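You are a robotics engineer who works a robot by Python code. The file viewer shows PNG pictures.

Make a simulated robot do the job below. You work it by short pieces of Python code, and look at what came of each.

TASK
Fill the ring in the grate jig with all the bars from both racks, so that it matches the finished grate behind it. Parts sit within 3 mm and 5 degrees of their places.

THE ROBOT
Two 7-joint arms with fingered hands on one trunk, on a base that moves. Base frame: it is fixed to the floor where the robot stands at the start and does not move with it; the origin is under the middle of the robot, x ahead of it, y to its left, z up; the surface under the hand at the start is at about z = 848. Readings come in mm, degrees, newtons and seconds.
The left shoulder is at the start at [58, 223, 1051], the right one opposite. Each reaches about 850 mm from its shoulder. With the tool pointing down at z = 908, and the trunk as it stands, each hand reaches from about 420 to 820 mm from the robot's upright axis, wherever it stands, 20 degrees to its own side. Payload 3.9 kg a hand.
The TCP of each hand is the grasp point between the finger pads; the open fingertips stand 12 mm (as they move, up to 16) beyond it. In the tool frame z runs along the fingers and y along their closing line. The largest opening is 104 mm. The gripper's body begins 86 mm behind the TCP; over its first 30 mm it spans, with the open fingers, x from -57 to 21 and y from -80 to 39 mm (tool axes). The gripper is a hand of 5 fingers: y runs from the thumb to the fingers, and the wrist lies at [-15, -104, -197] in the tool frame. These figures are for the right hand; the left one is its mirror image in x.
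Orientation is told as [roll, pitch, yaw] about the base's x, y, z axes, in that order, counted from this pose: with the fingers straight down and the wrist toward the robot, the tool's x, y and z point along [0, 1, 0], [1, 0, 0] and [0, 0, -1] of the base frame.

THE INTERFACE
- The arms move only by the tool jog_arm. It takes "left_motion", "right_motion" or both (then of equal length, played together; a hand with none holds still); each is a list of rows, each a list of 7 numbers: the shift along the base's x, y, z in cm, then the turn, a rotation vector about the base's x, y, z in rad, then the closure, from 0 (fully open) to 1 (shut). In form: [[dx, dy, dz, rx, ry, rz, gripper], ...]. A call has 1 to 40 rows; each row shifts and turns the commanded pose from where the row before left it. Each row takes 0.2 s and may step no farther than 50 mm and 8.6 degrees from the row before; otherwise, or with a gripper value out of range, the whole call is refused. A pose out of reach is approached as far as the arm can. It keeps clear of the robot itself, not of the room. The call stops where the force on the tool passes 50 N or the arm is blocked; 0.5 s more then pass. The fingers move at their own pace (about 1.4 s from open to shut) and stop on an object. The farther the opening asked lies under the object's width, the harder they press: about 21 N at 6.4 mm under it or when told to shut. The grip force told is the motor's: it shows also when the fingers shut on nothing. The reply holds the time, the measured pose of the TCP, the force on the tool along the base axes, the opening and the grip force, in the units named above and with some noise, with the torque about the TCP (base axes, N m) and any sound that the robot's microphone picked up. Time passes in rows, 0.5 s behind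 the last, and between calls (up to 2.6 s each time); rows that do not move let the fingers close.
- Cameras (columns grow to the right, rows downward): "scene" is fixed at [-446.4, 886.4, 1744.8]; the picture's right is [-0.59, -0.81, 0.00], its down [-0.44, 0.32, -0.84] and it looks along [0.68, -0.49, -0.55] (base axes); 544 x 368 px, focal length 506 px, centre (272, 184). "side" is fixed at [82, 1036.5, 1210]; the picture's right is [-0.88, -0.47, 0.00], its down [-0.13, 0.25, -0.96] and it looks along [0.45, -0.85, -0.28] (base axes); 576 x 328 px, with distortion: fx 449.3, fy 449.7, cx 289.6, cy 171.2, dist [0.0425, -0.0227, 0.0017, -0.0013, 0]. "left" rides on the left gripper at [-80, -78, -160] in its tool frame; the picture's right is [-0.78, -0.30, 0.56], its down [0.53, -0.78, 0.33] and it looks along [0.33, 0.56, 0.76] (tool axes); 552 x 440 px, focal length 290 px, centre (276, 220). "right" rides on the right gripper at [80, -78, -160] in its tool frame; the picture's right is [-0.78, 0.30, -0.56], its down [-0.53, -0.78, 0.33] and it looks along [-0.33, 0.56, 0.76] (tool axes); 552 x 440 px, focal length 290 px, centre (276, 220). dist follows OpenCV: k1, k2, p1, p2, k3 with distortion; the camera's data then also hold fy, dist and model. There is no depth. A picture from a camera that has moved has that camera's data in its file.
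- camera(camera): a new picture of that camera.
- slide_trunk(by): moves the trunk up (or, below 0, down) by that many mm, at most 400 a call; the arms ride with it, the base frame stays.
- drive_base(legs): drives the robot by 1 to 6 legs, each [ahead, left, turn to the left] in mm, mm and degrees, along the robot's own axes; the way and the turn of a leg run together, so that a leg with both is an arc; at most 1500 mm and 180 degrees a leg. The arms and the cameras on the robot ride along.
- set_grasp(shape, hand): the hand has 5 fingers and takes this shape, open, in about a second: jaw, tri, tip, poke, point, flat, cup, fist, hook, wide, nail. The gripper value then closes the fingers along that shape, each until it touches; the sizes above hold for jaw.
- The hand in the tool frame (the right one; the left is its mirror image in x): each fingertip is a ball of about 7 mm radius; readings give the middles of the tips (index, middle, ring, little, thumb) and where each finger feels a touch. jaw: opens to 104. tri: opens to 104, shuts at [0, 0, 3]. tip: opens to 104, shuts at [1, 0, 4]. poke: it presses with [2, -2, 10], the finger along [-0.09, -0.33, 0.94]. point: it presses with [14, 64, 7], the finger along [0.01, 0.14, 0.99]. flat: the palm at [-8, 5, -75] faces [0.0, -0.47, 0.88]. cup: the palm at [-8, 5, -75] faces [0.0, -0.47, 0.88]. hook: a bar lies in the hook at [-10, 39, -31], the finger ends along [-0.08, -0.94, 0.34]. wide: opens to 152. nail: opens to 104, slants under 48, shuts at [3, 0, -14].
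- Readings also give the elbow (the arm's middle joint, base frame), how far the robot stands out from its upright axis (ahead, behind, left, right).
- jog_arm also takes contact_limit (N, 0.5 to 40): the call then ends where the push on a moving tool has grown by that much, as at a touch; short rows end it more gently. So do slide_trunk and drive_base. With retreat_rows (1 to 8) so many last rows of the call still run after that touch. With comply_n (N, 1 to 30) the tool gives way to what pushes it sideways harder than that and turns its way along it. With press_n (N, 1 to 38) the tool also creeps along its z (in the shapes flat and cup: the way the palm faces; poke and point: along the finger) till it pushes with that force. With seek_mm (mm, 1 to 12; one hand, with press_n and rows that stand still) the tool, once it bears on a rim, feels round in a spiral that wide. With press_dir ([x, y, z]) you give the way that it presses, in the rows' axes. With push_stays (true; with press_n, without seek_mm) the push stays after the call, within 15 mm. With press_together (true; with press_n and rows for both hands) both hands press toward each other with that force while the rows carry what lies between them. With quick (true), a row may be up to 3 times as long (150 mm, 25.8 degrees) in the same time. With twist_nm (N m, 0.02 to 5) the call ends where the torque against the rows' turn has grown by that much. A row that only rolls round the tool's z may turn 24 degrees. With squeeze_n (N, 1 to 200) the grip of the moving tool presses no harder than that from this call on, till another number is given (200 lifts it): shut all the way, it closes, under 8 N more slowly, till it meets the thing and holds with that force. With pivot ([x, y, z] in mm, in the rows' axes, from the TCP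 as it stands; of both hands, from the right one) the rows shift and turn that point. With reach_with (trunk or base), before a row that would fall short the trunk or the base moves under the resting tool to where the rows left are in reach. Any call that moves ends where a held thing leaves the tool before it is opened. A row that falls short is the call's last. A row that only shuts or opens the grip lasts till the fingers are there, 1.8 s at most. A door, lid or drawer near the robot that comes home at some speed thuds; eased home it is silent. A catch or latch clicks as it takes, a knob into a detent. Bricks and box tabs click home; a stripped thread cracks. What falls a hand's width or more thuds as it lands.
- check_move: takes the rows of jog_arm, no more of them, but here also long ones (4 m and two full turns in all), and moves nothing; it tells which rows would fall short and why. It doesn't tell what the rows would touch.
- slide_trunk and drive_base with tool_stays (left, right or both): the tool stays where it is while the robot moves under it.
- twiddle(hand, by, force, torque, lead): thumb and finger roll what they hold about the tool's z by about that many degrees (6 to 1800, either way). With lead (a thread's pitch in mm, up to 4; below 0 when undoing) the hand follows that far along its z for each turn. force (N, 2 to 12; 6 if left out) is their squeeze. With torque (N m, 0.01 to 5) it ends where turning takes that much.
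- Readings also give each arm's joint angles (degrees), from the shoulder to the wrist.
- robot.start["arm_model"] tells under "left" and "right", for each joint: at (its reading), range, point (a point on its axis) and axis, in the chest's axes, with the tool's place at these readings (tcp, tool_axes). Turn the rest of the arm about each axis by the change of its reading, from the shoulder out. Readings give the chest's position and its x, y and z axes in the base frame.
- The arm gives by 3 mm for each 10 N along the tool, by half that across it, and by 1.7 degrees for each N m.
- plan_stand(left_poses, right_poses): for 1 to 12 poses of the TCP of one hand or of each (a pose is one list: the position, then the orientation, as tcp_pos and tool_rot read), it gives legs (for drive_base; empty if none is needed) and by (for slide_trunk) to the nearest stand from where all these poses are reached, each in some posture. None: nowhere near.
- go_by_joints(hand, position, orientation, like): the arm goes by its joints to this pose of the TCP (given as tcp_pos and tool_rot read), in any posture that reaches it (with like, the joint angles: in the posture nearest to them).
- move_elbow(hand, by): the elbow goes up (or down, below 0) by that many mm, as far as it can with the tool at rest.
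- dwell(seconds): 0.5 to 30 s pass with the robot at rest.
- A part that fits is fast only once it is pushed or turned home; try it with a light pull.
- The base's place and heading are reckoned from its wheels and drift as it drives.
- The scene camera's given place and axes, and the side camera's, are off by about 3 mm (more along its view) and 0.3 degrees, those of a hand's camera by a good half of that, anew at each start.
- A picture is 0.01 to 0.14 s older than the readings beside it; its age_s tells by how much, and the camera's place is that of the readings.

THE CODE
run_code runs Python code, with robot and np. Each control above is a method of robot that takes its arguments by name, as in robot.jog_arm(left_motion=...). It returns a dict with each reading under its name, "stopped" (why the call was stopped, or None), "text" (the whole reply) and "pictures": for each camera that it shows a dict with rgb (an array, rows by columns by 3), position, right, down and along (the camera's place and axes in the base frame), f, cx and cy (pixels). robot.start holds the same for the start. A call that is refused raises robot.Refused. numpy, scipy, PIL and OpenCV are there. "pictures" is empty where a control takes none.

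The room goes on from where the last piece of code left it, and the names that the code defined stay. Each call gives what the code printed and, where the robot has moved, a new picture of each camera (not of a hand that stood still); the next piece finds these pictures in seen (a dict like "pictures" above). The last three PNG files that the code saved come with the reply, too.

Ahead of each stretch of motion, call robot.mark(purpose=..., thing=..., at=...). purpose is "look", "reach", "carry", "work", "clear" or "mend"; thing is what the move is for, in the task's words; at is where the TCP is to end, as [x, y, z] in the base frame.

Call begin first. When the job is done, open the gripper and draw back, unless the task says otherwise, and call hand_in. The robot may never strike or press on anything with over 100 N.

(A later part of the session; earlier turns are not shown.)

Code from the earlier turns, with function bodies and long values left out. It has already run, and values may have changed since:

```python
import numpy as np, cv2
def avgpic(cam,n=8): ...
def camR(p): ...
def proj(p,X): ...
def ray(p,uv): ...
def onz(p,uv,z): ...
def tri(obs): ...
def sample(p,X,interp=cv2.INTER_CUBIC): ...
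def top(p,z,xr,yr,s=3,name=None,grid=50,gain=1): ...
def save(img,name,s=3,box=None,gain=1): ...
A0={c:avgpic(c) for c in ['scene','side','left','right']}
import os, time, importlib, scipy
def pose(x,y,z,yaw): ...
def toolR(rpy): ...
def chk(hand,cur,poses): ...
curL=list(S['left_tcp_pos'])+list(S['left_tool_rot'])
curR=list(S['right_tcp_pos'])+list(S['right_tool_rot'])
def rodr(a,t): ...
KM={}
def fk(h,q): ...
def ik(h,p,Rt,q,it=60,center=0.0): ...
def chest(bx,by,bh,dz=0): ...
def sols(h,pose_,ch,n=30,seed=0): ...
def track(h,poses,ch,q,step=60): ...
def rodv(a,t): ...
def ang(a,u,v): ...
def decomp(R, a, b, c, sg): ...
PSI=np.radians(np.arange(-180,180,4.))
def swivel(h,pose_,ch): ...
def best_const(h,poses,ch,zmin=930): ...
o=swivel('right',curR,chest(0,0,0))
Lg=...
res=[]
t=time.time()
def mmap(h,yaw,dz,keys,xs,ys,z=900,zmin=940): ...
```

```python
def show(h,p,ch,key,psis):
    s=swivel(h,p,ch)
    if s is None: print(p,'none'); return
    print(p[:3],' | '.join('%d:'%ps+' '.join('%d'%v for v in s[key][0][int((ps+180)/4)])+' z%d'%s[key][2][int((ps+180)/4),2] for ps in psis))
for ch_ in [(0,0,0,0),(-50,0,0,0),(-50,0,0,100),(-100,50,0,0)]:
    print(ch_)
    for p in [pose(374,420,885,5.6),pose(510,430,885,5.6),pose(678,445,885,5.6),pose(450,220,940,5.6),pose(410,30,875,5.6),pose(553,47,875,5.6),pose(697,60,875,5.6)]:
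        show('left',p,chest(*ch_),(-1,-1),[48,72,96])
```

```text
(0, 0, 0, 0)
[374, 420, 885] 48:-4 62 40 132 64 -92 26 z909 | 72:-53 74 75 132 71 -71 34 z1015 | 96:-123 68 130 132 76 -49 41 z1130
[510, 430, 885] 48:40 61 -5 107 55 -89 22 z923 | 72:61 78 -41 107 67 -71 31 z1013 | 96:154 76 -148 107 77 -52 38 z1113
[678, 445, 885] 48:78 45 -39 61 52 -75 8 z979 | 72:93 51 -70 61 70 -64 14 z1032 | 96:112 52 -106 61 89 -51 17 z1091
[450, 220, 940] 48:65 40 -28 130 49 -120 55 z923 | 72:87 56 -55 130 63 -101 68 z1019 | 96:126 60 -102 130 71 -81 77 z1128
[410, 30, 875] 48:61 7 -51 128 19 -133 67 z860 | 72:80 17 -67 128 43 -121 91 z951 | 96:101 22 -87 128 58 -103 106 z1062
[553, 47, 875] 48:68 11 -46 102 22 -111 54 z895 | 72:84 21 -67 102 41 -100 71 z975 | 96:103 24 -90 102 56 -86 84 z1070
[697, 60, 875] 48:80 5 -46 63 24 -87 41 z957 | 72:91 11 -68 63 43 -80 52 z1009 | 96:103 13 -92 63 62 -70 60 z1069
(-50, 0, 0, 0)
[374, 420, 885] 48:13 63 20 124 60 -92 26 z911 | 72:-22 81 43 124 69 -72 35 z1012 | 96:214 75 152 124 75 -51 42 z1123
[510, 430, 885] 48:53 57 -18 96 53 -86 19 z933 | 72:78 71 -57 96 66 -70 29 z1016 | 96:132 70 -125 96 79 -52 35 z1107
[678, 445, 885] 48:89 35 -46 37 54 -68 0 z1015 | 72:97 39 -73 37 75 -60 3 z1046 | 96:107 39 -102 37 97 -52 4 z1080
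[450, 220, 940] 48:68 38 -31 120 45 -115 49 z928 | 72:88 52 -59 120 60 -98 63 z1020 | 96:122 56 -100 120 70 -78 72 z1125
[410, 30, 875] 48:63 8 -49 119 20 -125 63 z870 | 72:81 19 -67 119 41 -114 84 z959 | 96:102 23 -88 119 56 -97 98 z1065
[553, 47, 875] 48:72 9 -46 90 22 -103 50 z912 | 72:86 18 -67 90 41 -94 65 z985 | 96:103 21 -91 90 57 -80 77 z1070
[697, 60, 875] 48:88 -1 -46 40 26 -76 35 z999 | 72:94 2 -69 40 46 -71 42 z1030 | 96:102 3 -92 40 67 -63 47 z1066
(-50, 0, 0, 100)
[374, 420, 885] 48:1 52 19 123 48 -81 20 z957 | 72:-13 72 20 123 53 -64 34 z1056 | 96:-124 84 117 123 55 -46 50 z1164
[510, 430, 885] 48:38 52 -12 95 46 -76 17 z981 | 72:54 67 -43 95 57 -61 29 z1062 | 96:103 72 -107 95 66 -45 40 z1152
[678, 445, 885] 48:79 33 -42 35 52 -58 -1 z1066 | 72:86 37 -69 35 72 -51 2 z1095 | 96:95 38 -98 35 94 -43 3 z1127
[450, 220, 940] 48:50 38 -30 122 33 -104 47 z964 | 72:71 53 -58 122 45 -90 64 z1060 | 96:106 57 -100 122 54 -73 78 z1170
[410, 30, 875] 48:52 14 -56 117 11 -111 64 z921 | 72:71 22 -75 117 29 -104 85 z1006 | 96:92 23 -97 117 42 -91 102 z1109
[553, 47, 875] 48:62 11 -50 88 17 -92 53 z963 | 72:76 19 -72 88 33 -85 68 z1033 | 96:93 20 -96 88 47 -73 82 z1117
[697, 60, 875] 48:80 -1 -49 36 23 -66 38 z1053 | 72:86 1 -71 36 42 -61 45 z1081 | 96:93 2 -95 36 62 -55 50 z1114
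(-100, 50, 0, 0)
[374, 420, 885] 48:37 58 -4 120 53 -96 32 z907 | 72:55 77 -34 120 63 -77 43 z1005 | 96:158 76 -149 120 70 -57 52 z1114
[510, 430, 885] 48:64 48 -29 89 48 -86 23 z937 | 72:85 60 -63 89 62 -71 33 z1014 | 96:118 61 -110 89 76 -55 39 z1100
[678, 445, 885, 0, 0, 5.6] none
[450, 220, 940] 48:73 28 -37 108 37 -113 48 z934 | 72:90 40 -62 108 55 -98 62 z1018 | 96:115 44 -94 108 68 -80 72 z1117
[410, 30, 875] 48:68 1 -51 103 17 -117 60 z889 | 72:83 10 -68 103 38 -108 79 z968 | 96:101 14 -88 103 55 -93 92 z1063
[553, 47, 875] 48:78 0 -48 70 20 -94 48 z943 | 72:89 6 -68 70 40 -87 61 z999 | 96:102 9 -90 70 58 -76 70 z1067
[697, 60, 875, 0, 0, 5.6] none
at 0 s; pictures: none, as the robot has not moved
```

```python
src=r'''
import numpy as np, cv2, scipy.sparse as sp
from PIL import Image
from scipy.spatial.transform import Rotation as Rot
CLS=['table','plate','plate_s','ring_in','ring_top','ring_out','t_top','t_side','t_end','t_ch','board','board_s','pocket','b_top','b_side','b_end','b_ch','b_notch','c_top','c_side','c_end','clamp','h_top','h_side','h_end','h_ch','h_notch']
CI={c:i for i,c in enumerate(CLS)}
def Rz(d):
    c,s=np.cos(np.radians(d)),np.sin(np.radians(d)); return np.array([[c,-s,0],[s,c,0],[0,0,1.]])
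def prism(prof,w,cl,side):
    # convex profile [(a,z)] counter-clockwise from bottom-left, along local x, thickness w along y
    n=len(prof); Q=[];C=[]; h=w/2
    for i in range(n):
        if cl[i] is None: continue
        (a0,z0),(a1,z1)=prof[i],prof[(i+1)%n]
        Q.append([(a0,-h,z0),(a0,h,z0),(a1,h,z1),(a1,-h,z1)]); C.append(CI[cl[i]])
    for idx in ([(0,1,2,3)] if n==4 else [(0,1,2,5),(5,2,3,4)]):
        Q.append([(prof[i][0],-h,prof[i][1]) for i in idx]); Q.append([(prof[i][0],h,prof[i][1]) for i in idx[::-1]]); C+=[CI[side]]*2
    return Q,C
def tooth(a0,a1,z0,z1,c0,c1,w,pre):
    c0=max(c0,0.01); c1=max(c1,0.01)
    return prism([(a0,z0),(a1,z0),(a1,z1-c1),(a1-c1,z1),(a0+c0,z1),(a0,z1-c0)],w,[None,pre+'_end',pre+'_ch',pre+'_top',pre+'_ch',pre+'_end'],pre+'_side')
def box(a0,a1,z0,z1,w,top,side,end):
    return prism([(a0,z0),(a1,z0),(a1,z1),(a0,z1)],w,[None,end,top,end],side)
NN=[4,8,8,10,10]
def blen(g,k,cross=False):
    t=g['ct'] if cross else g['bt']
    return 2*np.sqrt(g['Rc' if cross else 'Rb']**2-((4.5-k)*g['pitch']+t/2)**2)+g.get(('dc%d' if cross else 'db%d')%k,0)
_cache={}
def bearing(g,k,zlow,pre='b'):
    # top at z=0, along x
    L=blen(g,k); key=(k,L,zlow,pre,g['pitch'],g['nw'],g['nd'],g['nch'],g['bt'])
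    if key in _cache: return _cache[key]
    n=NN[k]; cs=(np.arange(n)-(n-1)/2)*g['pitch']; Q=[];C=[]
    e=[-L/2]+[v for c in cs for v in (c-g['nw']/2,c+g['nw']/2)]+[L/2]
    for i in range(n+1):
        q,c=tooth(e[2*i],e[2*i+1],-g['nd'],0,g['nch'] if i>0 else 0,g['nch'] if i<n else 0,g['bt'],pre); Q+=q;C+=c
    q,c=box(-L/2,L/2,min(zlow,-g['nd']-0.01),-g['nd'],g['bt'],pre+'_notch',pre+'_side',pre+'_end'); Q+=q;C+=c
    if len(_cache)>3000: _cache.clear()
    _cache[key]=(np.array(Q),np.array(C)); return _cache[key]
def crossbar(g,k,zlow,pre='c'):
    L=blen(g,k,True); q,c=box(-L/2,L/2,zlow,0,g['ct'],pre+'_top',pre+'_side',pre+'_end'); return np.array(q),np.array(c)
def jig(g):
    Q=[];C=[]; p=g['pitch']
    for sgn in (-1,1):
        e=[-g['tend']]+[v for c in (np.arange(10)-4.5)*p for v in (c-g['sw']/2,c+g['sw']/2)]+[g['tend']]
        for i in range(11):
            q,c=tooth(e[2*i],e[2*i+1],0,g['th'],g['tch'] if i>0 else 0,g['tch'] if i<10 else 0,g['tw'],'t')
            Q+=list(np.array(q)+[0,sgn*g['tv'],0]); C+=c
    a=np.linspace(0,2*np.pi,97); ri,ro,h=g['Ri'],g['Ri']+g['rw'],g['rh']
    def P(r,aa,z): return np.stack([r*np.cos(aa),r*np.sin(aa),np.full(len(aa),z)],-1)
    a0,a1=a[:-1],a[1:]
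    Q+=list(np.stack([P(ro,a0,0),P(ro,a1,0),P(ro,a1,h),P(ro,a0,h)],1)); C+=[CI['ring_out']]*96
    Q+=list(np.stack([P(ri,a1,0),P(ri,a0,0),P(ri,a0,h),P(ri,a1,h)],1)); C+=[CI['ring_in']]*96
    Q+=list(np.stack([P(ri,a0,h),P(ro,a0,h),P(ro,a1,h),P(ri,a1,h)],1)); C+=[CI['ring_top']]*96
    q,c=box(-g['pu0'],g['pu1'],-g['pt'],0,2*g['pv'],'plate','plate_s','plate_s'); Q+=q;C+=c
    for an in g['_clamps']:
        q,c=box(ro,ro+g['cl_l'],0,g['cl_h'],g['cl_w'],'clamp','clamp','clamp'); Q+=list(np.array(q)@Rz(an).T); C+=c
    return np.array(Q),np.array(C)
def raster(Qc,f,cx,cy,W,H,S):
    # Qc quads in the camera frame -> face id image, inverse depth
    n=np.cross(Qc[:,2]-Qc[:,0],Qc[:,3]-Qc[:,1]); d=(n*Qc[:,0]).sum(1)
    ids=np.nonzero((d<-1e-9)&(Qc[:,:,2].min(1)>8))[0]
    q=Qc[ids]; u=(cx+f*q[...,0]/q[...,2])*S; v=(cy+f*q[...,1]/q[...,2])*S
    r0=np.clip(np.ceil(v.min(1)-0.5),0,H*S).astype(int); r1=np.clip(np.ceil(v.max(1)-0.5),0,H*S).astype(int)
    cnt=np.where((u.max(1)>0)&(u.min(1)<W*S),r1-r0,0); fi=np.repeat(np.arange(len(ids)),cnt)
    row=np.arange(cnt.sum())-np.repeat(np.cumsum(cnt)-cnt,cnt)+r0[fi]; y=row+0.5
    ua,va=u[fi],v[fi]; ub,vb=np.roll(ua,-1,1),np.roll(va,-1,1)
    with np.errstate(all='ignore'):
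        t=(y[:,None]-va)/(vb-va); x=ua+t*(ub-ua); ok=(t>=0)&(t<=1)
    c0=np.clip(np.ceil(np.where(ok,x,1e7).min(1)-0.5),0,W*S).astype(int); c1=np.clip(np.ceil(np.where(ok,x,-1e7).max(1)-0.5),0,W*S).astype(int)
    ln=np.maximum(c1-c0,0); nn=n[ids][fi]/d[ids][fi][:,None]
    iz0=nn[:,0]*(((c0+0.5)/S-cx)/f)+nn[:,1]*((y/S-cy)/f)+nn[:,2]; st=nn[:,0]/(S*f)
    k=np.arange(ln.sum())-np.repeat(np.cumsum(ln)-ln,ln)
    pix=np.repeat(row*W*S+c0,ln)+k; iz=np.repeat(iz0,ln)+k*np.repeat(st,ln)
    key=((iz*2**40).astype(np.int64)<<16)+np.repeat(ids[fi]+1,ln)
    buf=np.zeros(H*S*W*S,np.int64); np.maximum.at(buf,pix,key); buf=buf.reshape(H*S,W*S)
    return (buf&65535).astype(np.int32)-1,((buf>>16)/2**40).astype(np.float32)
def campose(v,g):
    c=v['cam']; e=np.array([g[c+'.%d'%i] for i in range(6)])+np.array([g.get(v['id']+'.%d'%i,0) for i in range(6)])
    R=Rot.from_rotvec(np.radians(e[3:])).as_matrix()@v['R']; p=v['p']+v['R'].T@e[:3]
    if v.get('odo'):
        o=v['odo']; M=Rot.from_rotvec(np.radians([g.get(o+'.rx',0),g.get(o+'.ry',0),g[o+'.h']])).as_matrix(); c0=np.array([553,47,860.])
        p=M@(p-c0)+c0+[g[o+'.x'],g[o+'.y'],g.get(o+'.z',0)]; R=R@M.T
    return R,p
def colours(I,A,w,sig=10,lam=0.02):
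    H,W,K=A.shape; ds=4
    As=A.reshape(-1,K); ws=w.reshape(-1,1)
    G=(As*ws).T@As+1e-1*np.eye(K); mean=np.linalg.solve(G,(As*ws).T@I.reshape(-1,3)+1e-1*I.mean((0,1)))
    sz=(W//ds,H//ds); M=np.zeros((sz[1],sz[0],K,K),np.float32); b=np.zeros((sz[1],sz[0],K,3),np.float32)
    def sm(x): return cv2.GaussianBlur(cv2.resize(x,sz,interpolation=cv2.INTER_AREA),(0,0),sig/ds)
    res=I-(As@mean).reshape(H,W,3).astype(np.float32)
    for i in range(K):
        wa=w*A[...,i]; b[:,:,i]=sm(res*wa[...,None])
        for j in range(i,K):
            if G[i,j]>0.01: M[:,:,i,j]=M[:,:,j,i]=sm(wa*A[...,j])
    C=np.linalg.solve(M+np.float32(lam*0.05)*np.eye(K,dtype=np.float32),b)+mean.astype(np.float32)
    return np.stack([cv2.resize(np.ascontiguousarray(C[:,:,i]),(W,H),interpolation=cv2.INTER_LINEAR) for i in range(K)],2)
def render(v,Q,C,g,S=3,psf=0.5):
    R,p=campose(v,g); Qc=(Q-p)@R.T; H,W=v['I'].shape[:2]
    fid,iz=raster(Qc,v['f'],v['cx'],v['cy'],W,H,S)
    lab=np.r_[C,0][fid].astype(np.uint8); ks=np.nonzero(np.bincount(lab.ravel(),minlength=len(CLS)))[0]; inv=np.zeros(len(CLS),np.uint8); inv[ks]=np.arange(len(ks)); lab=inv[lab]
    A=np.stack([cv2.GaussianBlur(cv2.resize((lab==i).astype(np.float32),(W,H),interpolation=cv2.INTER_AREA),(0,0),psf) for i in range(len(ks))],-1)
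    return Qc,fid,iz,lab,ks,A
def linear(v,g,build,names,blur=0,S=3,scale=14,show=None,ignore=()):
    Q,C=build(g,v); Qc,fid,iz,lab,ks,A=render(v,Q,C,g,S,v.get('psf',0.5)); I=v['I']; H,W=I.shape[:2]
    w=v['mask'].astype(np.float32).copy()
    for c in list(ignore)+list(v.get('ignore',())):
        if CI[c] in ks: w*=cv2.dilate((A[...,list(ks).index(CI[c])]>0.05).astype(np.uint8),np.ones((3,3)))==0
    near=cv2.dilate((A.max(-1)<0.9).astype(np.uint8),np.ones((9,9) if blur<1 else (13,13)))>0
    w*=near; w2=w
    for it in range(2):
        Cf=colours(I,A,w2,v.get('sig',9)*(1+0.5*blur)); syn=(A[...,None]*Cf).sum(2); r=I-syn
        e2=cv2.GaussianBlur((r**2).mean(-1),(0,0),1.5); w2=w/(1+e2/(scale*(1+blur))**2)**(1 if it==0 else 1.5)
    rms=np.sqrt(((r**2).mean(-1)*w2).sum()/max(w2.sum(),1))
    v['_syn']=syn; v['_w']=w2; v['_A']=A; v['_ks']=ks
    if not names: return None,None,rms
    els=[]
    for ax in (0,1):
        m=(lab[:,:-1]!=lab[:,1:]) if ax==0 else (lab[:-1]!=lab[1:])
        y,x=np.nonzero(m); y2,x2=(y,x+1) if ax==0 else (y+1,x)
        keep=cv2.dilate((w>0).astype(np.uint8),np.ones((5,5)))[y//S,x//S]>0; y,x,y2,x2=y[keep],x[keep],y2[keep],x2[keep]
        flat=np.isin(ks,[CI[c] for c in ('table','plate','board')])*1.0+np.isin(ks,[CI['pocket']])*0.5
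        own=iz[y,x]*(1-0.01*flat[lab[y,x]])>=iz[y2,x2]*(1-0.01*flat[lab[y2,x2]])
        yo,xo=np.where(own,y,y2),np.where(own,x,x2)
        dC=Cf[y//S,x//S,lab[y,x]]-Cf[y//S,x//S,lab[y2,x2]]
        els.append((np.full(len(y),ax),(x+x2+1)/2/S,(y+y2+1)/2/S,fid[yo,xo],iz[yo,xo],dC,(xo+0.5)/S,(yo+0.5)/S))
    ax,eu,ev,ef,eiz,dC,ou,ov=[np.concatenate(a) for a in zip(*els)]
    ok=ef>=0; ax,eu,ev,ef,eiz,dC,ou,ov=[a[ok] for a in (ax,eu,ev,ef,eiz,dC,ou,ov)]
    f=v['f']; X=np.stack([(ou-v['cx'])/f,(ov-v['cy'])/f,np.ones(len(ou))],-1)/eiz[:,None]
    q=Qc[ef]; e1=q[:,1]-q[:,0]; e2_=q[:,3]-q[:,0]; dx=X-q[:,0]
    a11,a12,a22=(e1*e1).sum(1),(e1*e2_).sum(1),(e2_*e2_).sum(1); b1,b2=(e1*dx).sum(1),(e2_*dx).sum(1); det=a11*a22-a12**2+1e-12
    s=np.clip((a22*b1-a12*b2)/det,-0.3,1.3); t=np.clip((a11*b2-a12*b1)/det,-0.3,1.3)
    wq=np.stack([(1-s)*(1-t),s*(1-t),s*t,(1-s)*t],-1); N=len(ax); idx=np.arange(N)
    G=np.zeros((N,3)); G[idx,ax]=f/X[:,2]; G[:,2]=-f*X[idx,ax]/X[:,2]**2
    E=sp.csr_matrix(((wq[:,:,None]*G[:,None,:]).ravel(),(np.repeat(idx,12),(ef[:,None]*12+np.arange(12)).ravel())),shape=(N,len(Q)*12))
    sg=np.sqrt(v.get('psf',0.5)**2+0.083+blur**2)
    x0=np.floor(eu-0.5).astype(int); y0=np.floor(ev-0.5).astype(int); fx=eu-0.5-x0; fy=ev-0.5-y0
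    pi=np.stack([np.clip(y0+j,0,H-1)*W+np.clip(x0+i,0,W-1) for j in (0,1) for i in (0,1)],-1); pw=np.stack([(1-fx)*(1-fy),fx*(1-fy),(1-fx)*fy,fx*fy],-1)/S
    Sp=sp.csr_matrix((pw.ravel(),(pi.ravel(),np.repeat(idx,4))),shape=(H*W,N))
    sb=np.sqrt(max(sg**2-0.167,0.1))
    rb=r*(w>0)[...,None]
    if blur: rb=cv2.GaussianBlur(rb,(0,0),blur)
    sel=np.nonzero(w2.ravel()>0.02)[0]; sw=np.sqrt(w2.ravel()[sel])[:,None]
    cols=[];used=[]; R,p=campose(v,g)
    for i,nm in enumerate(names):
        pre=nm.split('.')[0]; g2=dict(g); h=0.02; g2[nm]+=h
        if pre in (v['cam'],v['id'],v.get('odo')): 
            R2,p2=campose(v,g2); d=((build(g2,v)[0] if v.get('held') and pre!=v['cam'] else Q)-p2)@R2.T-Qc
        elif pre in g['_campre']: continue
        else:
            d=(build(g2,v)[0]-Q)@R.T
        if np.abs(d).max()<1e-9: continue
        mo=E@(d.ravel()/h)
        if np.abs(mo).max()<1e-9: continue
        J=cv2.GaussianBlur((Sp@(dC*mo[:,None])).astype(np.float32).reshape(H,W,3),(0,0),sb)
        cols.append((J.reshape(-1,3)[sel]*sw).ravel()); used.append(i)
    Hm=np.zeros((len(names),len(names))); b=np.zeros(len(names))
    if cols:
        J=np.array(cols,np.float32); rr=(rb.reshape(-1,3)[sel]*sw).ravel().astype(np.float32)
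        Hm[np.ix_(used,used)]=J@J.T; b[used]=J@rr
    k=v.get('wt',1)/(v.get('noise',60)**2)
    return Hm*k,b*k,rms
def fit(views,g,build,pri,blurs=(2,1,0,0),verbose=True,over=1.2,ignore=()):
    names=list(pri); mu=np.array([pri[n][0] for n in names],float); sd=np.array([pri[n][1] for n in names],float)
    for bl in blurs:
        H=np.diag(1/sd**2); x=np.array([g[n] for n in names],float); b=(mu-x)/sd**2; rs=[]
        for v in views:
            h_,b_,r=linear(v,g,build,names,bl,ignore=ignore); H+=h_; b+=b_; rs.append(round(float(r),1))
        dx=np.linalg.solve(H,b)*over
        for n,d in zip(names,dx): g[n]=float(g[n]+d)
        if verbose: print(bl,rs,'max step %.2f %s'%(np.abs(dx).max(),names[np.abs(dx).argmax()]))
    return dict(zip(names,np.sqrt(np.diag(np.linalg.inv(H)))))
def overlay(v,g,build,name,s=3,box=None,gain=1.3,col=(0,255,255)):
    Q,C=build(g,v); Qc,fid,iz,lab,ks,A=render(v,Q,C,g,s)
    im=np.clip(cv2.resize(v['I'],None,fx=s,fy=s,interpolation=cv2.INTER_CUBIC)*gain,0,255)
    e=np.zeros(lab.shape,bool); e[:,:-1]|=lab[:,:-1]!=lab[:,1:]; e[:-1]|=lab[:-1]!=lab[1:]
    m=cv2.resize(v['mask'].astype(np.uint8),None,fx=s,fy=s,interpolation=cv2.INTER_NEAREST)>0
    im[e&m]=0.4*im[e&m]+0.6*np.array(col); im[~m]=im[~m]*0.8+[30,0,30]
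    if box: im=im[box[1]*s:box[3]*s,box[0]*s:box[2]*s]
    Image.fromarray(im.astype(np.uint8)).save(name)
'''
open('rc.py','w').write(src); exec(src)
def mkview(p,cam,id_,excl=(),**kw):
    I=np.asarray(p['rgb'],np.float32); H,W=I.shape[:2]; mask=np.ones((H,W),np.uint8)
    if 'dist' in p:
        u,vv=np.meshgrid(np.arange(W)+0.5,np.arange(H)+0.5)
        d=np.stack([(u-p['cx'])/p['f'],(vv-p['cy'])/p['f'],np.ones_like(u)],-1)@camR(p)*1000+p['position']
        I=sample(p,d,cv2.INTER_LANCZOS4); mask[:5]=0;mask[-5:]=0;mask[:,:8]=0;mask[:,-8:]=0
    for poly in excl: cv2.fillPoly(mask,[np.round(np.array(poly)).astype(np.int32)],0)
    mask[:2]=0;mask[-2:]=0;mask[:,:2]=0;mask[:,-2:]=0
    v=dict(I=I,mask=mask,R=camR(p),p=np.array(p['position'],float),f=p['f'],cx=p['cx'],cy=p['cy'],cam=cam,id=id_); v.update(kw); return v
g=dict(pitch=32,bt=5,ct=4,Rb=164.6,Rc=164.6,nw=5,nd=20,nch=2,tend=156,sw=6,th=12,tch=2,tw=8,tv=32,Ri=166.3,rw=4,rh=32,pu0=184,pu1=184,pv=184,pt=3,cl_l=30,cl_h=15,cl_w=22,
  jx=553,jy=47,jz=848,ja=5.7, lx=527,ly=435,lz=866,la=5.7,lp=34,lh=20,lU=178,lV=178,lT=21,pg=0.6, rx=600,ry=-337,rz=864,ra=5.7,rp=34,rhh=12,rU=178,rV=178,bh=30,ch=20)
g['_clamps']=[45,135,225]; g['_campre']=['scene','side','left','right']
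for c in g['_campre']:
    for i in range(6): g[c+'.%d'%i]=0.
LK=[4,1,0,3,2,4,0,1,3,2]   # length class of the left rack's rows, far to near
RK=[4,1,3,0,4,1,0,3,2,2]   # right rack, left to right (to be checked)
def bar_pose(g,nm):
    return np.array([g.get(nm+'_'+a,0) for a in ('u','v','z','a','r','p')])
def placed(Q,pos,yaw,d):
    # d: u (lateral), v (lengthwise), z, yaw, roll about length, pitch
    R=Rz(yaw)@Rot.from_euler('ZYX',[d[3],d[5],d[4]],degrees=True).as_matrix()
    return Q@R.T+pos+Rz(yaw)@np.array([d[1],-d[0],d[2]])
def Lrack_pos(g,i): return np.array([g['lx'],g['ly'],g['lz']+g['lh']])+Rz(g['la'])@[(4.5-i)*g['lp'],0,0]
def Rrack_pos(g,i): return np.array([g['rx'],g['ry'],g['rz']+g['rhh']])+Rz(g['ra'])@[0,(4.5-i)*g['rp'],0]
def jig_pos(g,u,v,z): return np.array([g['jx'],g['jy'],g['jz']])+Rz(g['ja'])@[u,v,z]
_jc={}
def build(g,v):
    Qs=[];Cs=[]; parts=v.get('parts','JLR')
    if 'J' in parts:
        key=tuple(g[k] for k in 'pitch tend sw th tch tw tv Ri rw rh pu0 pu1 pv pt cl_l cl_h cl_w'.split())+tuple(g['_clamps'])
        if key not in _jc: _jc[key]=jig(g)
        q,c=_jc[key]; Qs.append(q@Rz(g['ja']).T+[g['jx'],g['jy'],g['jz']]); Cs.append(c)
        for s_ in v.get('Bin',()):
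            q,c=bearing(g,min(s_,9-s_),-g['bh']); Qs.append(placed(q,jig_pos(g,(4.5-s_)*g['pitch'],0,g['bh']),g['ja']+90,bar_pose(g,'B%d'%s_))); Cs.append(c)
        for s_ in v.get('Cin',()):
            q,c=crossbar(g,min(s_,9-s_),-g['ch']); Qs.append(placed(q,jig_pos(g,0,(4.5-s_)*g['pitch'],g['bh']-g['nd']+g['ch']),g['ja'],bar_pose(g,'C%d'%s_))); Cs.append(c)
    for side,pre in (('L','l'),('R','r')):
        if side not in parts: continue
        q,c=box(-g[pre+'U'],g[pre+'U'],-g['lT'],0,2*g[pre+'V'],'board','board_s','board_s'); Qs.append(np.array(q)@Rz(g[pre+'a']).T+[g[pre+'x'],g[pre+'y'],g[pre+'z']]); Cs.append(np.array(c))
        for i in range(10):
            k=(LK if side=='L' else RK)[i]; h=g['lh' if side=='L' else 'rhh']; pos=(Lrack_pos if side=='L' else Rrack_pos)(g,i); yaw=g[pre+'a']+(90 if side=='L' else 0)
            a=blen(g,k,side=='R')/2+g['pg']+0.4; b=g['bt' if side=='L' else 'ct']/2+g['pg']
            Qs.append(placed(np.array([[(-a,-b,-h+0.05),(a,-b,-h+0.05),(a,b,-h+0.05),(-a,b,-h+0.05)]]),pos,yaw,np.zeros(6))); Cs.append(np.array([CI['pocket']]))
            if i in v.get(side+'out',()): continue
            q,c=(bearing if side=='L' else crossbar)(g,k,-h); Qs.append(placed(q,pos,yaw,bar_pose(g,side+'%d'%i))); Cs.append(c)
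    if v.get('held'):
        nm,kind,k=v['held']; q,c=bearing(g,k,-g['bh'],'h') if kind=='B' else crossbar(g,k,-g['ch'],'h')
        q=placed(q,np.zeros(3),0,bar_pose(g,nm))@np.diag([1,-1,-1.])   # into the tool frame
        q=q@v['tR'].T+v['tp']
        if v.get('odo'):
            o=v['odo']; M=Rot.from_rotvec(np.radians([g.get(o+'.rx',0),g.get(o+'.ry',0),g[o+'.h']])).as_matrix(); c0=np.array([553,47,860.]); q=(q-c0)@M.T+c0+[g[o+'.x'],g[o+'.y'],g.get(o+'.z',0)]
        Qs.append(q); Cs.append(c)
    return np.concatenate(Qs),np.concatenate(Cs)
handR=np.array([(825,600),(920,530),(1130,480),(1340,605),(1656,830),(1656,1320),(1330,1320),(1150,1010),(960,1095),(830,1165),(680,1195),(660,1100),(740,1005),(850,940),(870,860),(940,785),(1040,745),(1010,715),(880,700),(870,660)])/3
handL=np.array([(843,610),(740,530),(530,480),(320,605),(0,830),(0,1320),(370,1320),(545,1015),(720,1105),(830,1165),(990,1195),(1015,1100),(930,1005),(830,940),(795,860),(720,785),(620,745),(660,715),(740,715),(800,670)])/3
finR=np.array([(400,240),(520,0),(1656,0),(1656,600),(930,575),(740,455),(620,380)])/3
vR0=mkview(A0['right'],'right','vR0',[handR,finR]); vL0=mkview(A0['left'],'left','vL0',[handL,np.array([(1000,0),(1400,0),(1140,215),(1000,130)])/3])
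vS0=mkview(A0['scene'],'scene','vS0',[np.array([(520,600),(520,480),(480,100),(900,100),(900,470),(790,500),(840,690),(900,790),(1150,680),(1190,600),(1330,540),(1632,500),(1632,1104),(750,1104),(750,850),(690,680),(650,590)])/3,np.array([(940,400),(940,200),(1632,100),(1632,500),(1350,500),(1350,400),(1240,410),(1130,365),(1065,365),(1070,455),(1030,455),(1020,390)])/3])
vD0=mkview(A0['side'],'side','vD0',[np.array([(300,0),(900,0),(860,560),(760,610),(620,690),(350,720)])/4+[50,20]],parts='JL')
t=time.time()
overlay(vR0,g,build,'o1.png'); overlay(vL0,g,build,'o2.png'); overlay(vS0,g,build,'o3.png',4,(80,100,470,340)); print(time.time()-t)
```

```text
5.40216064453125
at 0 s; pictures: o1.png, o2.png, o3.png
```

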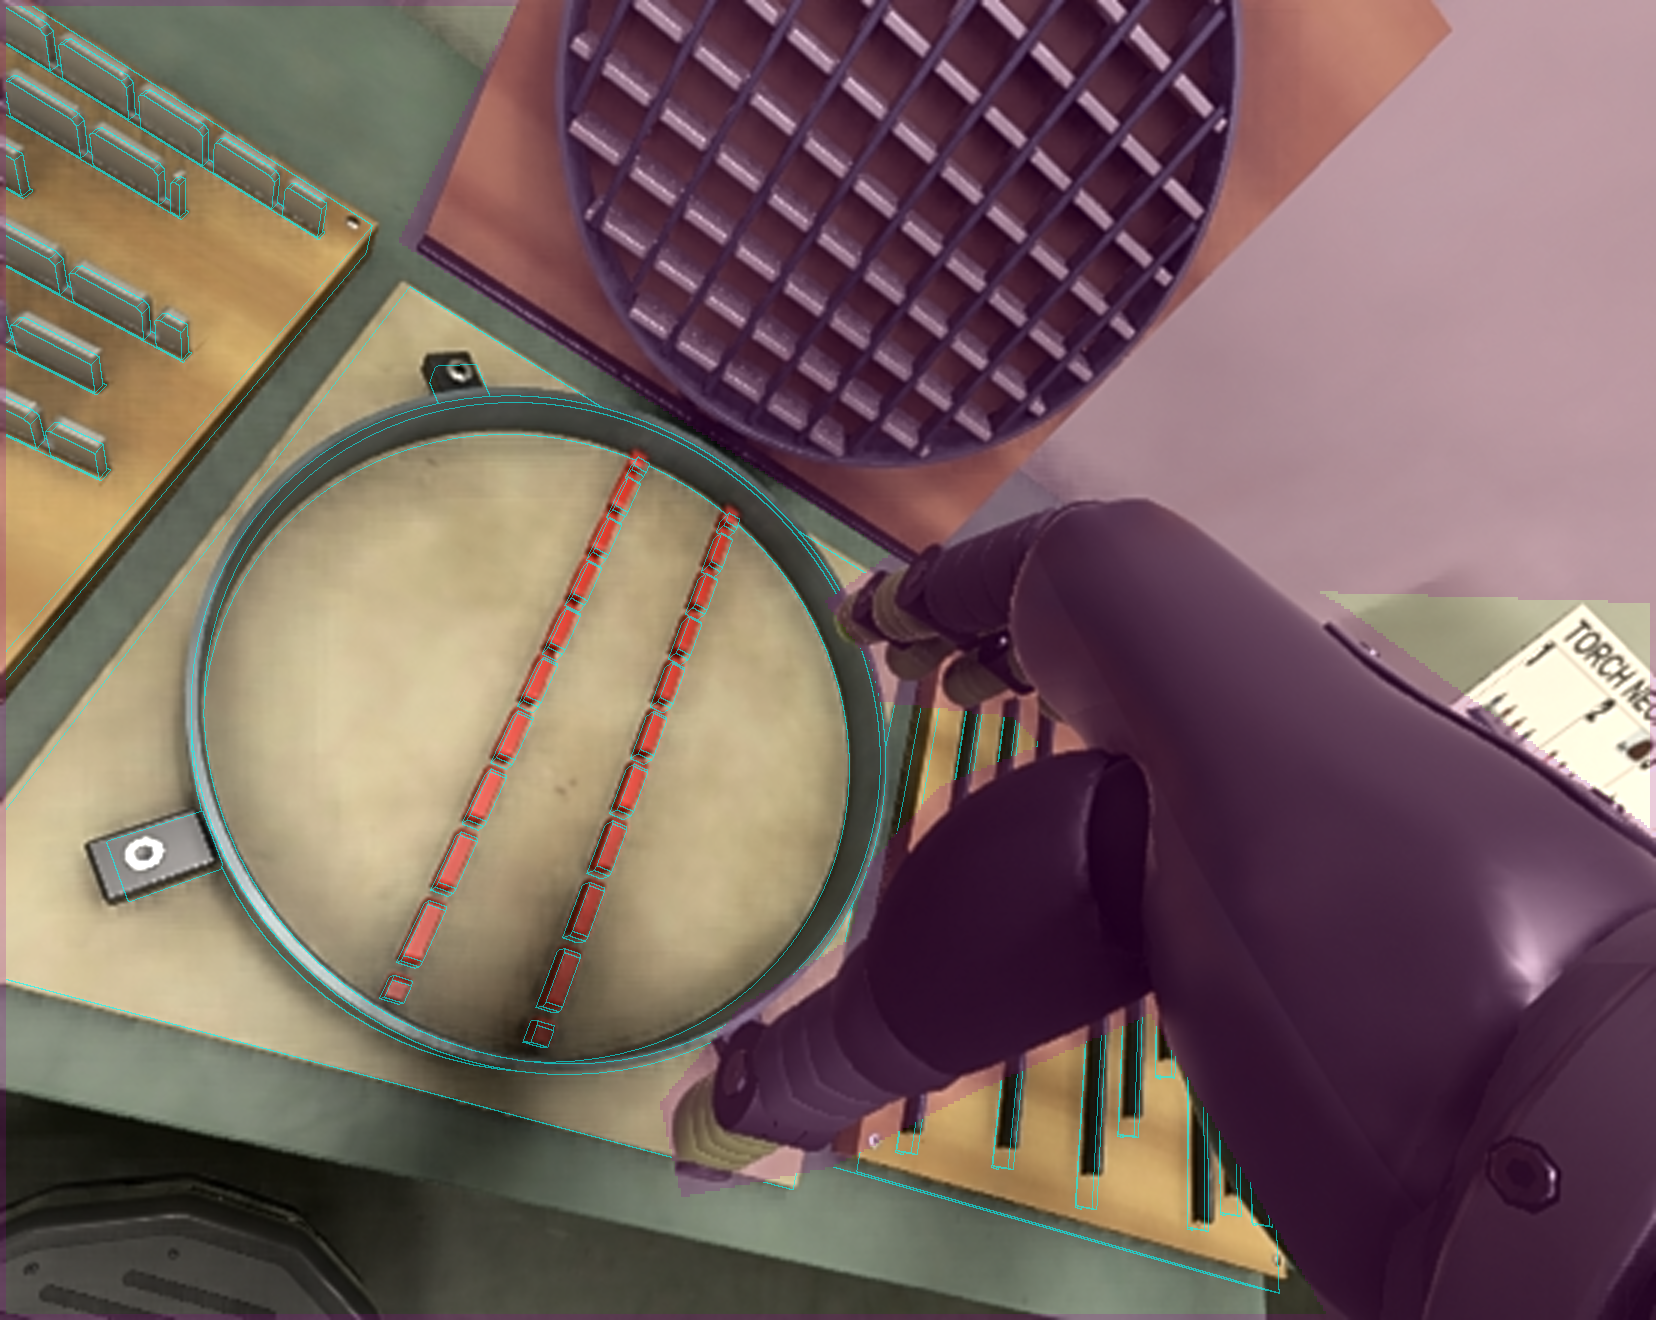

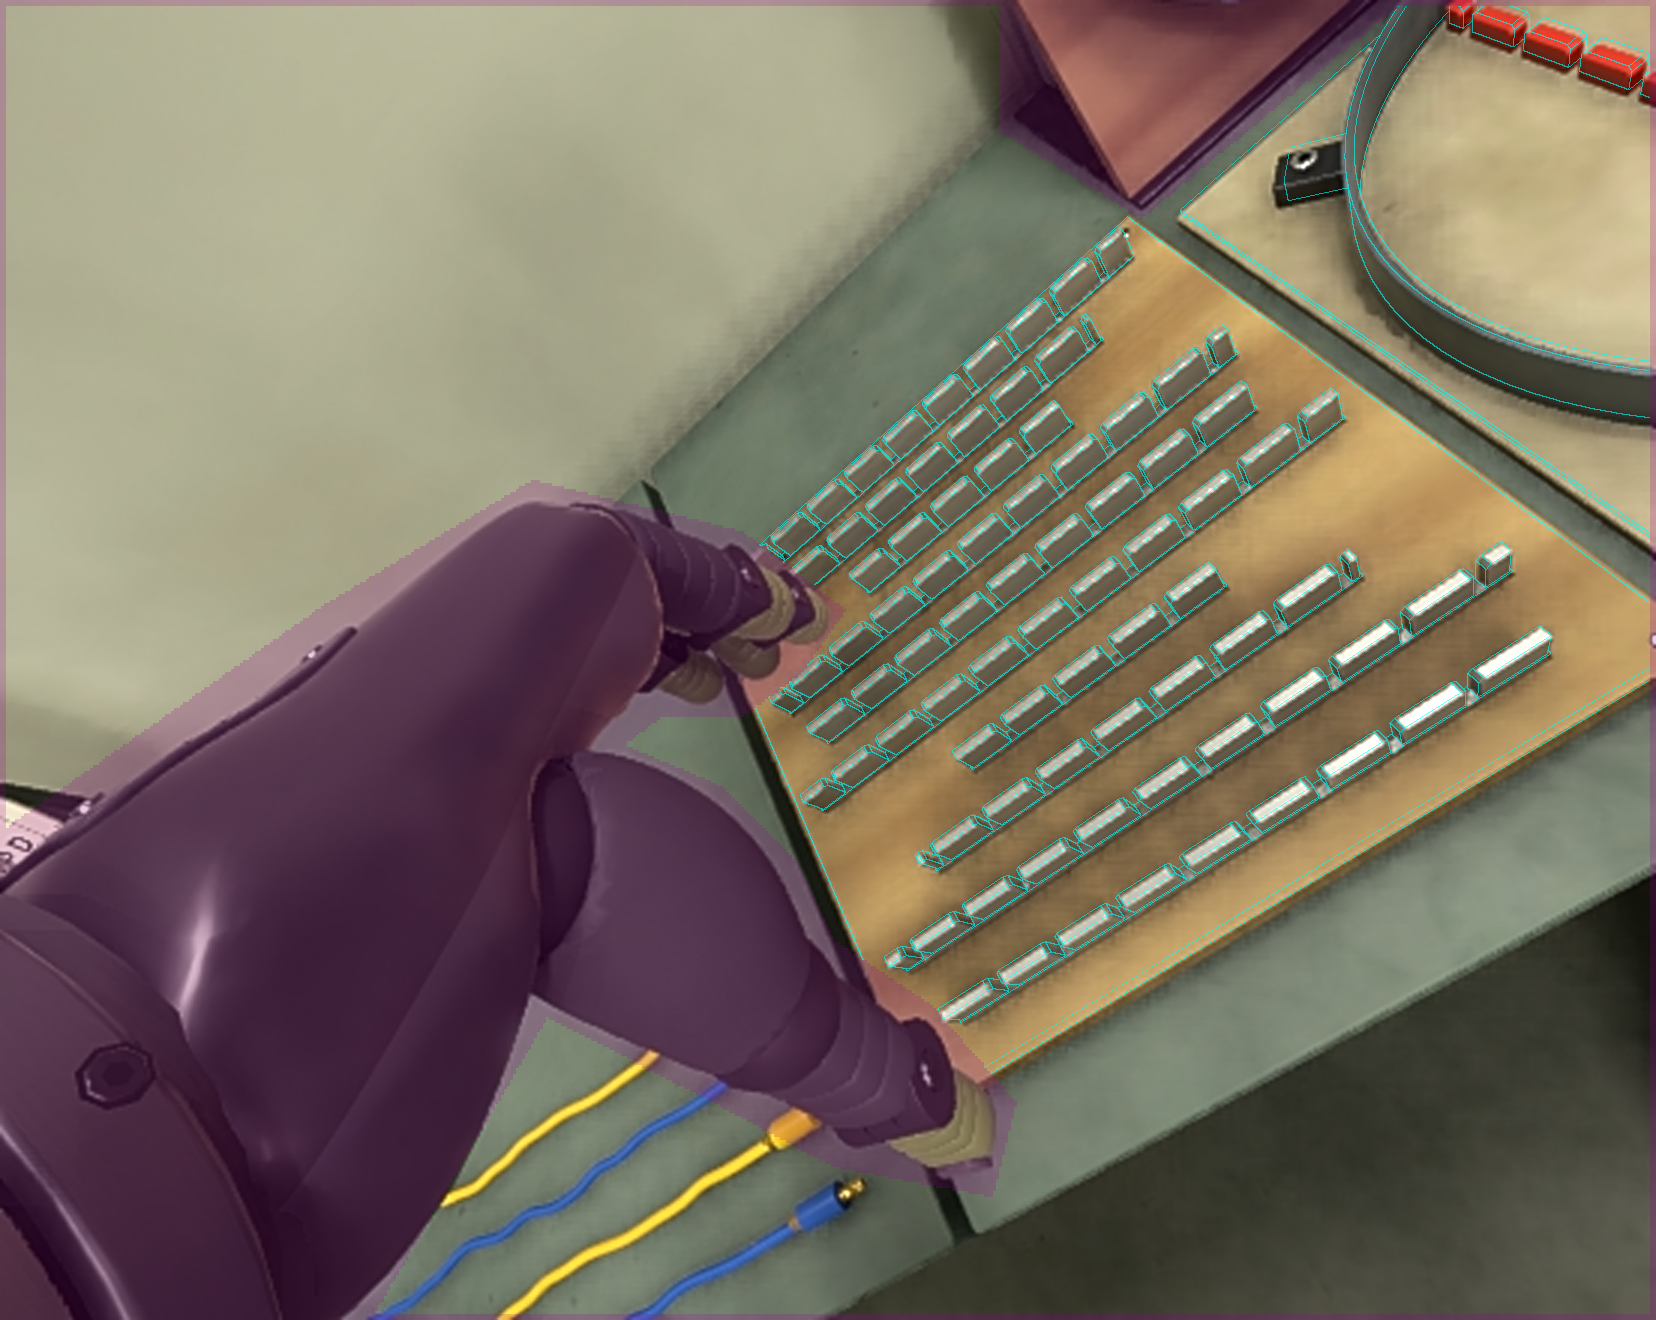

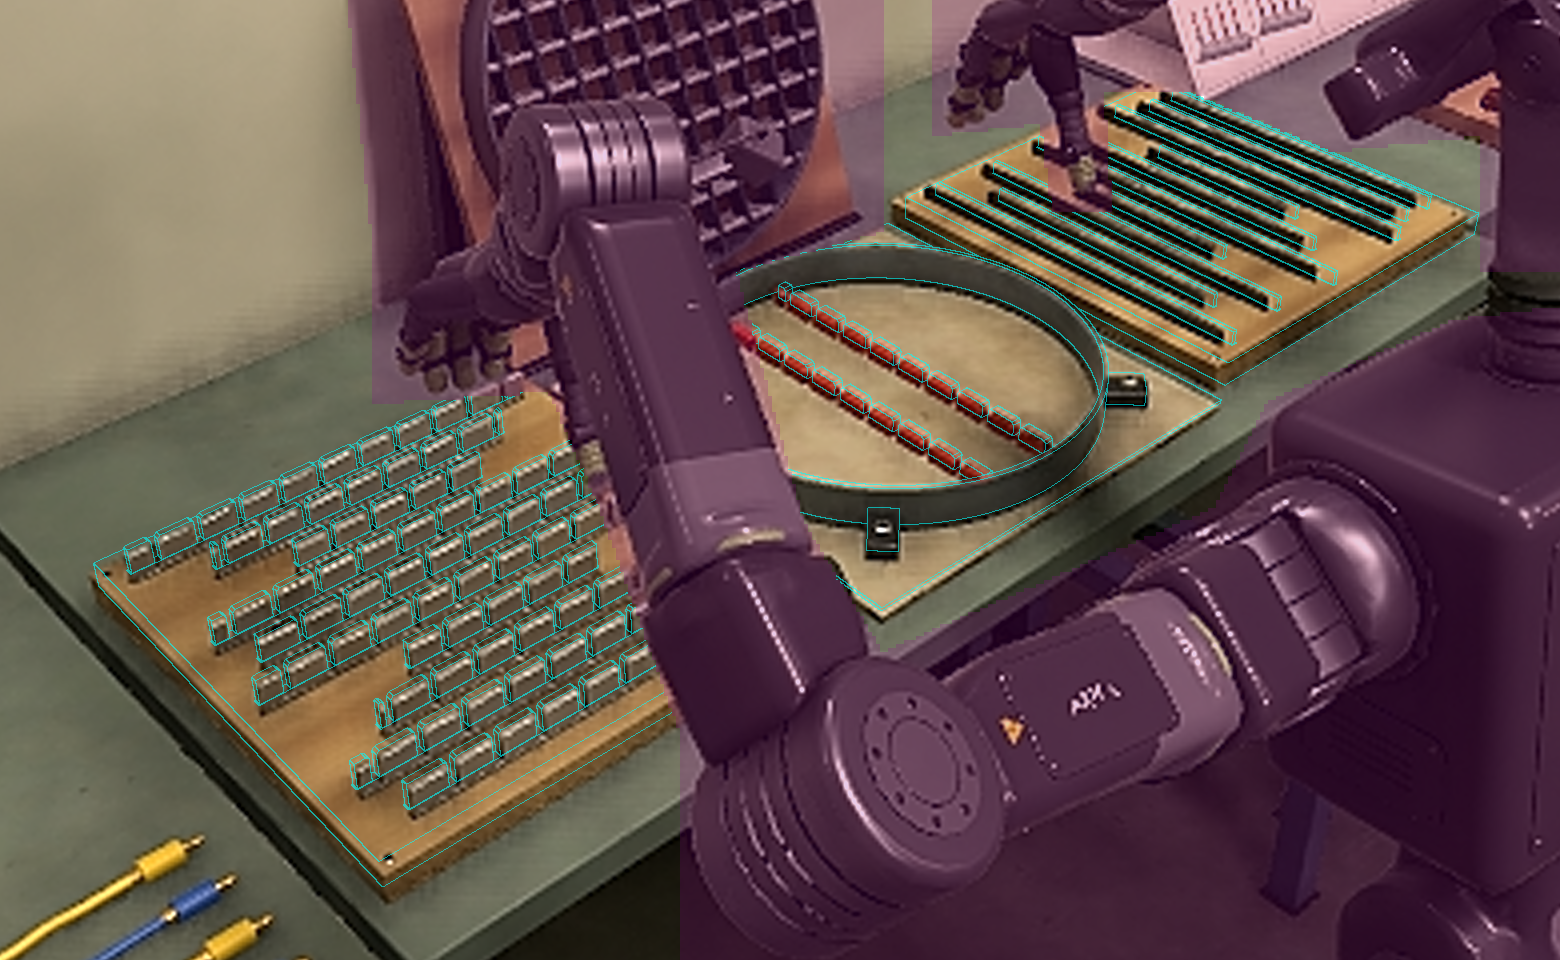

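```python
RK=[4,1,3,0,3,1,0,4,2,2]
g.update(rx=605,ry=-337,rh=35,cl_l=34,lU=180,lT=24,rU=180)
vR0['mask'][190:,400:]&=(np.arange(190,440)[:,None]>330).astype(np.uint8)
def campri(cams):
    pri={}
    for c in cams:
        s=(3,3,4,0.3,0.3,0.3) if c in('scene','side') else (1.7,1.7,2,0.17,0.17,0.17)
        for i in range(6): pri[c+'.%d'%i]=(0,s[i])
    return pri
pri=campri(g['_campre'])
for n in 'jx jy jz lx ly lz rx ry rz'.split(): pri[n]=(g[n],10)
for n in 'ja la ra'.split(): pri[n]=(g[n],1)
for n in 'rh th lh rhh lU lV rU rV lT cl_l cl_h Ri pu0 pu1 pv'.split(): pri[n]=(g[n],3)
V0=[vR0,vL0,vS0,vD0]
t=time.time(); sd=fit(V0,g,build,pri,(2,2,1.5,1),over=1.4); print(time.time()-t)
print({n:round(g[n],2) for n in pri})
```

```text
2 [13.9, 14.6, 21.8, 12.4] max step 8.58 scene.2
2 [10.6, 10.6, 17.3, 11.4] max step 7.47 scene.0
1.5 [10.0, 10.0, 15.0, 11.0] max step 6.67 scene.2
1 [8.8, 9.3, 13.3, 9.5] max step 2.28 scene.1
41.97362971305847
{'scene.0': -2.87, 'scene.1': -3.03, 'scene.2': -0.19, 'scene.3': -0.06, 'scene.4': -0.07, 'scene.5': -0.07, 'side.0': -0.36, 'side.1': -1.26, 'side.2': -1.9, 'side.3': 0.19, 'side.4': -0.12, 'side.5': -0.07, 'left.0': -0.16, 'left.1': -0.7, 'left.2': -0.05, 'left.3': 0.0, 'left.4': 0.11, 'left.5': 0.2, 'right.0': -0.83, 'right.1': 2.18, 'right.2': 0.69, 'right.3': -0.21, 'right.4': 0.05, 'right.5': -0.1, 'jx': 553.32, 'jy': 50.22, 'jz': 846.05, 'lx': 526.55, 'ly': 435.6, 'lz': 863.76, 'rx': 610.03, 'ry': -332.1, 'rz': 864.38, 'ja': 6.1, 'la': 6.09, 'ra': 6.13, 'rh': 36.56, 'th': 15.76, 'lh': 23.85, 'rhh': 13.21, 'lU': 180.78, 'lV': 180.49, 'rU': 178.81, 'rV': 181.29, 'lT': 24.53, 'cl_l': 34.64, 'cl_h': 17.92, 'Ri': 166.54, 'pu0': 184.81, 'pu1': 187.56, 'pv': 185.02}
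at 0 s; pictures: none, as the robot has not moved
```

```python
for n in 'pitch lp rp'.split(): pri[n]=(g[n],0.2)
for n in 'bt ct nw nch sw tch tw tv rw Rb Rc tend pt cl_w'.split(): pri[n]=(g[n],1)
pri['nd']=(20,3); pri['pg']=(0.6,0.3)
g['nd']=21
t=time.time(); sd=fit(V0,g,build,pri,(1,0.5,0,0,0,0),over=1.3); print(time.time()-t)
print({n:(round(g[n],2),round(float(sd[n]),2)) for n in pri})
overlay(vR0,g,build,'o1.png',4,(0,0,440,440)); overlay(vD0,g,build,'o2.png',5,(60,140,400,328),gain=1.6); overlay(vS0,g,build,'o3.png',4,(80,100,470,340))
```

```text
1 [8.3, 9.0, 13.1, 8.9] max step 2.14 scene.2
0.5 [7.7, 8.2, 12.2, 7.8] max step 1.17 pu1
0 [6.3, 6.9, 10.5, 6.4] max step 0.57 pu1
0 [6.2, 6.6, 10.5, 6.4] max step 0.56 pt
0 [6.1, 6.6, 10.5, 6.4] max step 0.46 pt
0 [6.1, 6.5, 10.5, 6.4] max step 0.30 pt
96.6642096042633
{'scene.0': (-2.69, 1.75), 'scene.1': (-4.16, 1.45), 'scene.2': (0.55, 2.16), 'scene.3': (0.0, 0.04), 'scene.4': (-0.11, 0.08), 'scene.5': (-0.12, 0.06), 'side.0': (0.88, 1.46), 'side.1': (-0.33, 1.25), 'side.2': (-1.1, 1.64), 'side.3': (0.13, 0.02), 'side.4': (-0.11, 0.08), 'side.5': (-0.06, 0.04), 'left.0': (-0.63, 1.1), 'left.1': (-1.32, 1.09), 'left.2': (0.06, 1.17), 'left.3': (0.15, 0.05), 'left.4': (-0.05, 0.05), 'left.5': (0.16, 0.07), 'right.0': (-1.51, 1.15), 'right.1': (2.44, 1.15), 'right.2': (0.55, 1.24), 'right.3': (-0.12, 0.06), 'right.4': (0.08, 0.05), 'right.5': (-0.07, 0.07), 'jx': (551.87, 1.35), 'jy': (50.45, 1.32), 'jz': (847.88, 1.38), 'lx': (525.8, 1.22), 'ly': (435.22, 1.19), 'lz': (865.2, 1.36), 'rx': (608.91, 1.72), 'ry': (-332.78, 1.83), 'rz': (863.79, 1.46), 'ja': (6.14, 0.09), 'la': (6.07, 0.09), 'ra': (6.23, 0.1), 'rh': (35.61, 0.14), 'th': (13.92, 0.14), 'lh': (22.15, 0.09), 'rhh': (12.58, 0.17), 'lU': (180.06, 0.33), 'lV':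 (180.22, 0.33), 'rU': (179.85, 0.47), 'rV': (181.73, 0.48), 'lT': (24.0, 0.28), 'cl_l': (34.24, 0.23), 'cl_h': (16.35, 0.36), 'Ri': (165.96, 0.31), 'pu0': (184.52, 0.34), 'pu1': (184.81, 0.4), 'pv': (184.62, 0.34), 'pitch': (31.98, 0.06), 'lp': (33.95, 0.06), 'rp': (34.09, 0.08), 'bt': (4.87, 0.04), 'ct': (3.62, 0.34), 'nw': (4.91, 0.1), 'nch': (1.86, 0.07), 'sw': (6.28, 0.17), 'tch': (1.77, 0.18), 'tw': (7.57, 0.1), 'tv': (31.97, 0.08), 'rw': (4.24, 0.08), 'Rb': (164.1, 0.3), 'Rc': (164.65, 0.4), 'tend': (155.99, 0.43), 'pt': (6.12, 0.26), 'cl_w': (22.17, 0.41), 'nd': (19.52, 0.22), 'pg': (1.08, 0.04)}
at 0 s; pictures: o1.png, o2.png, o3.png
```

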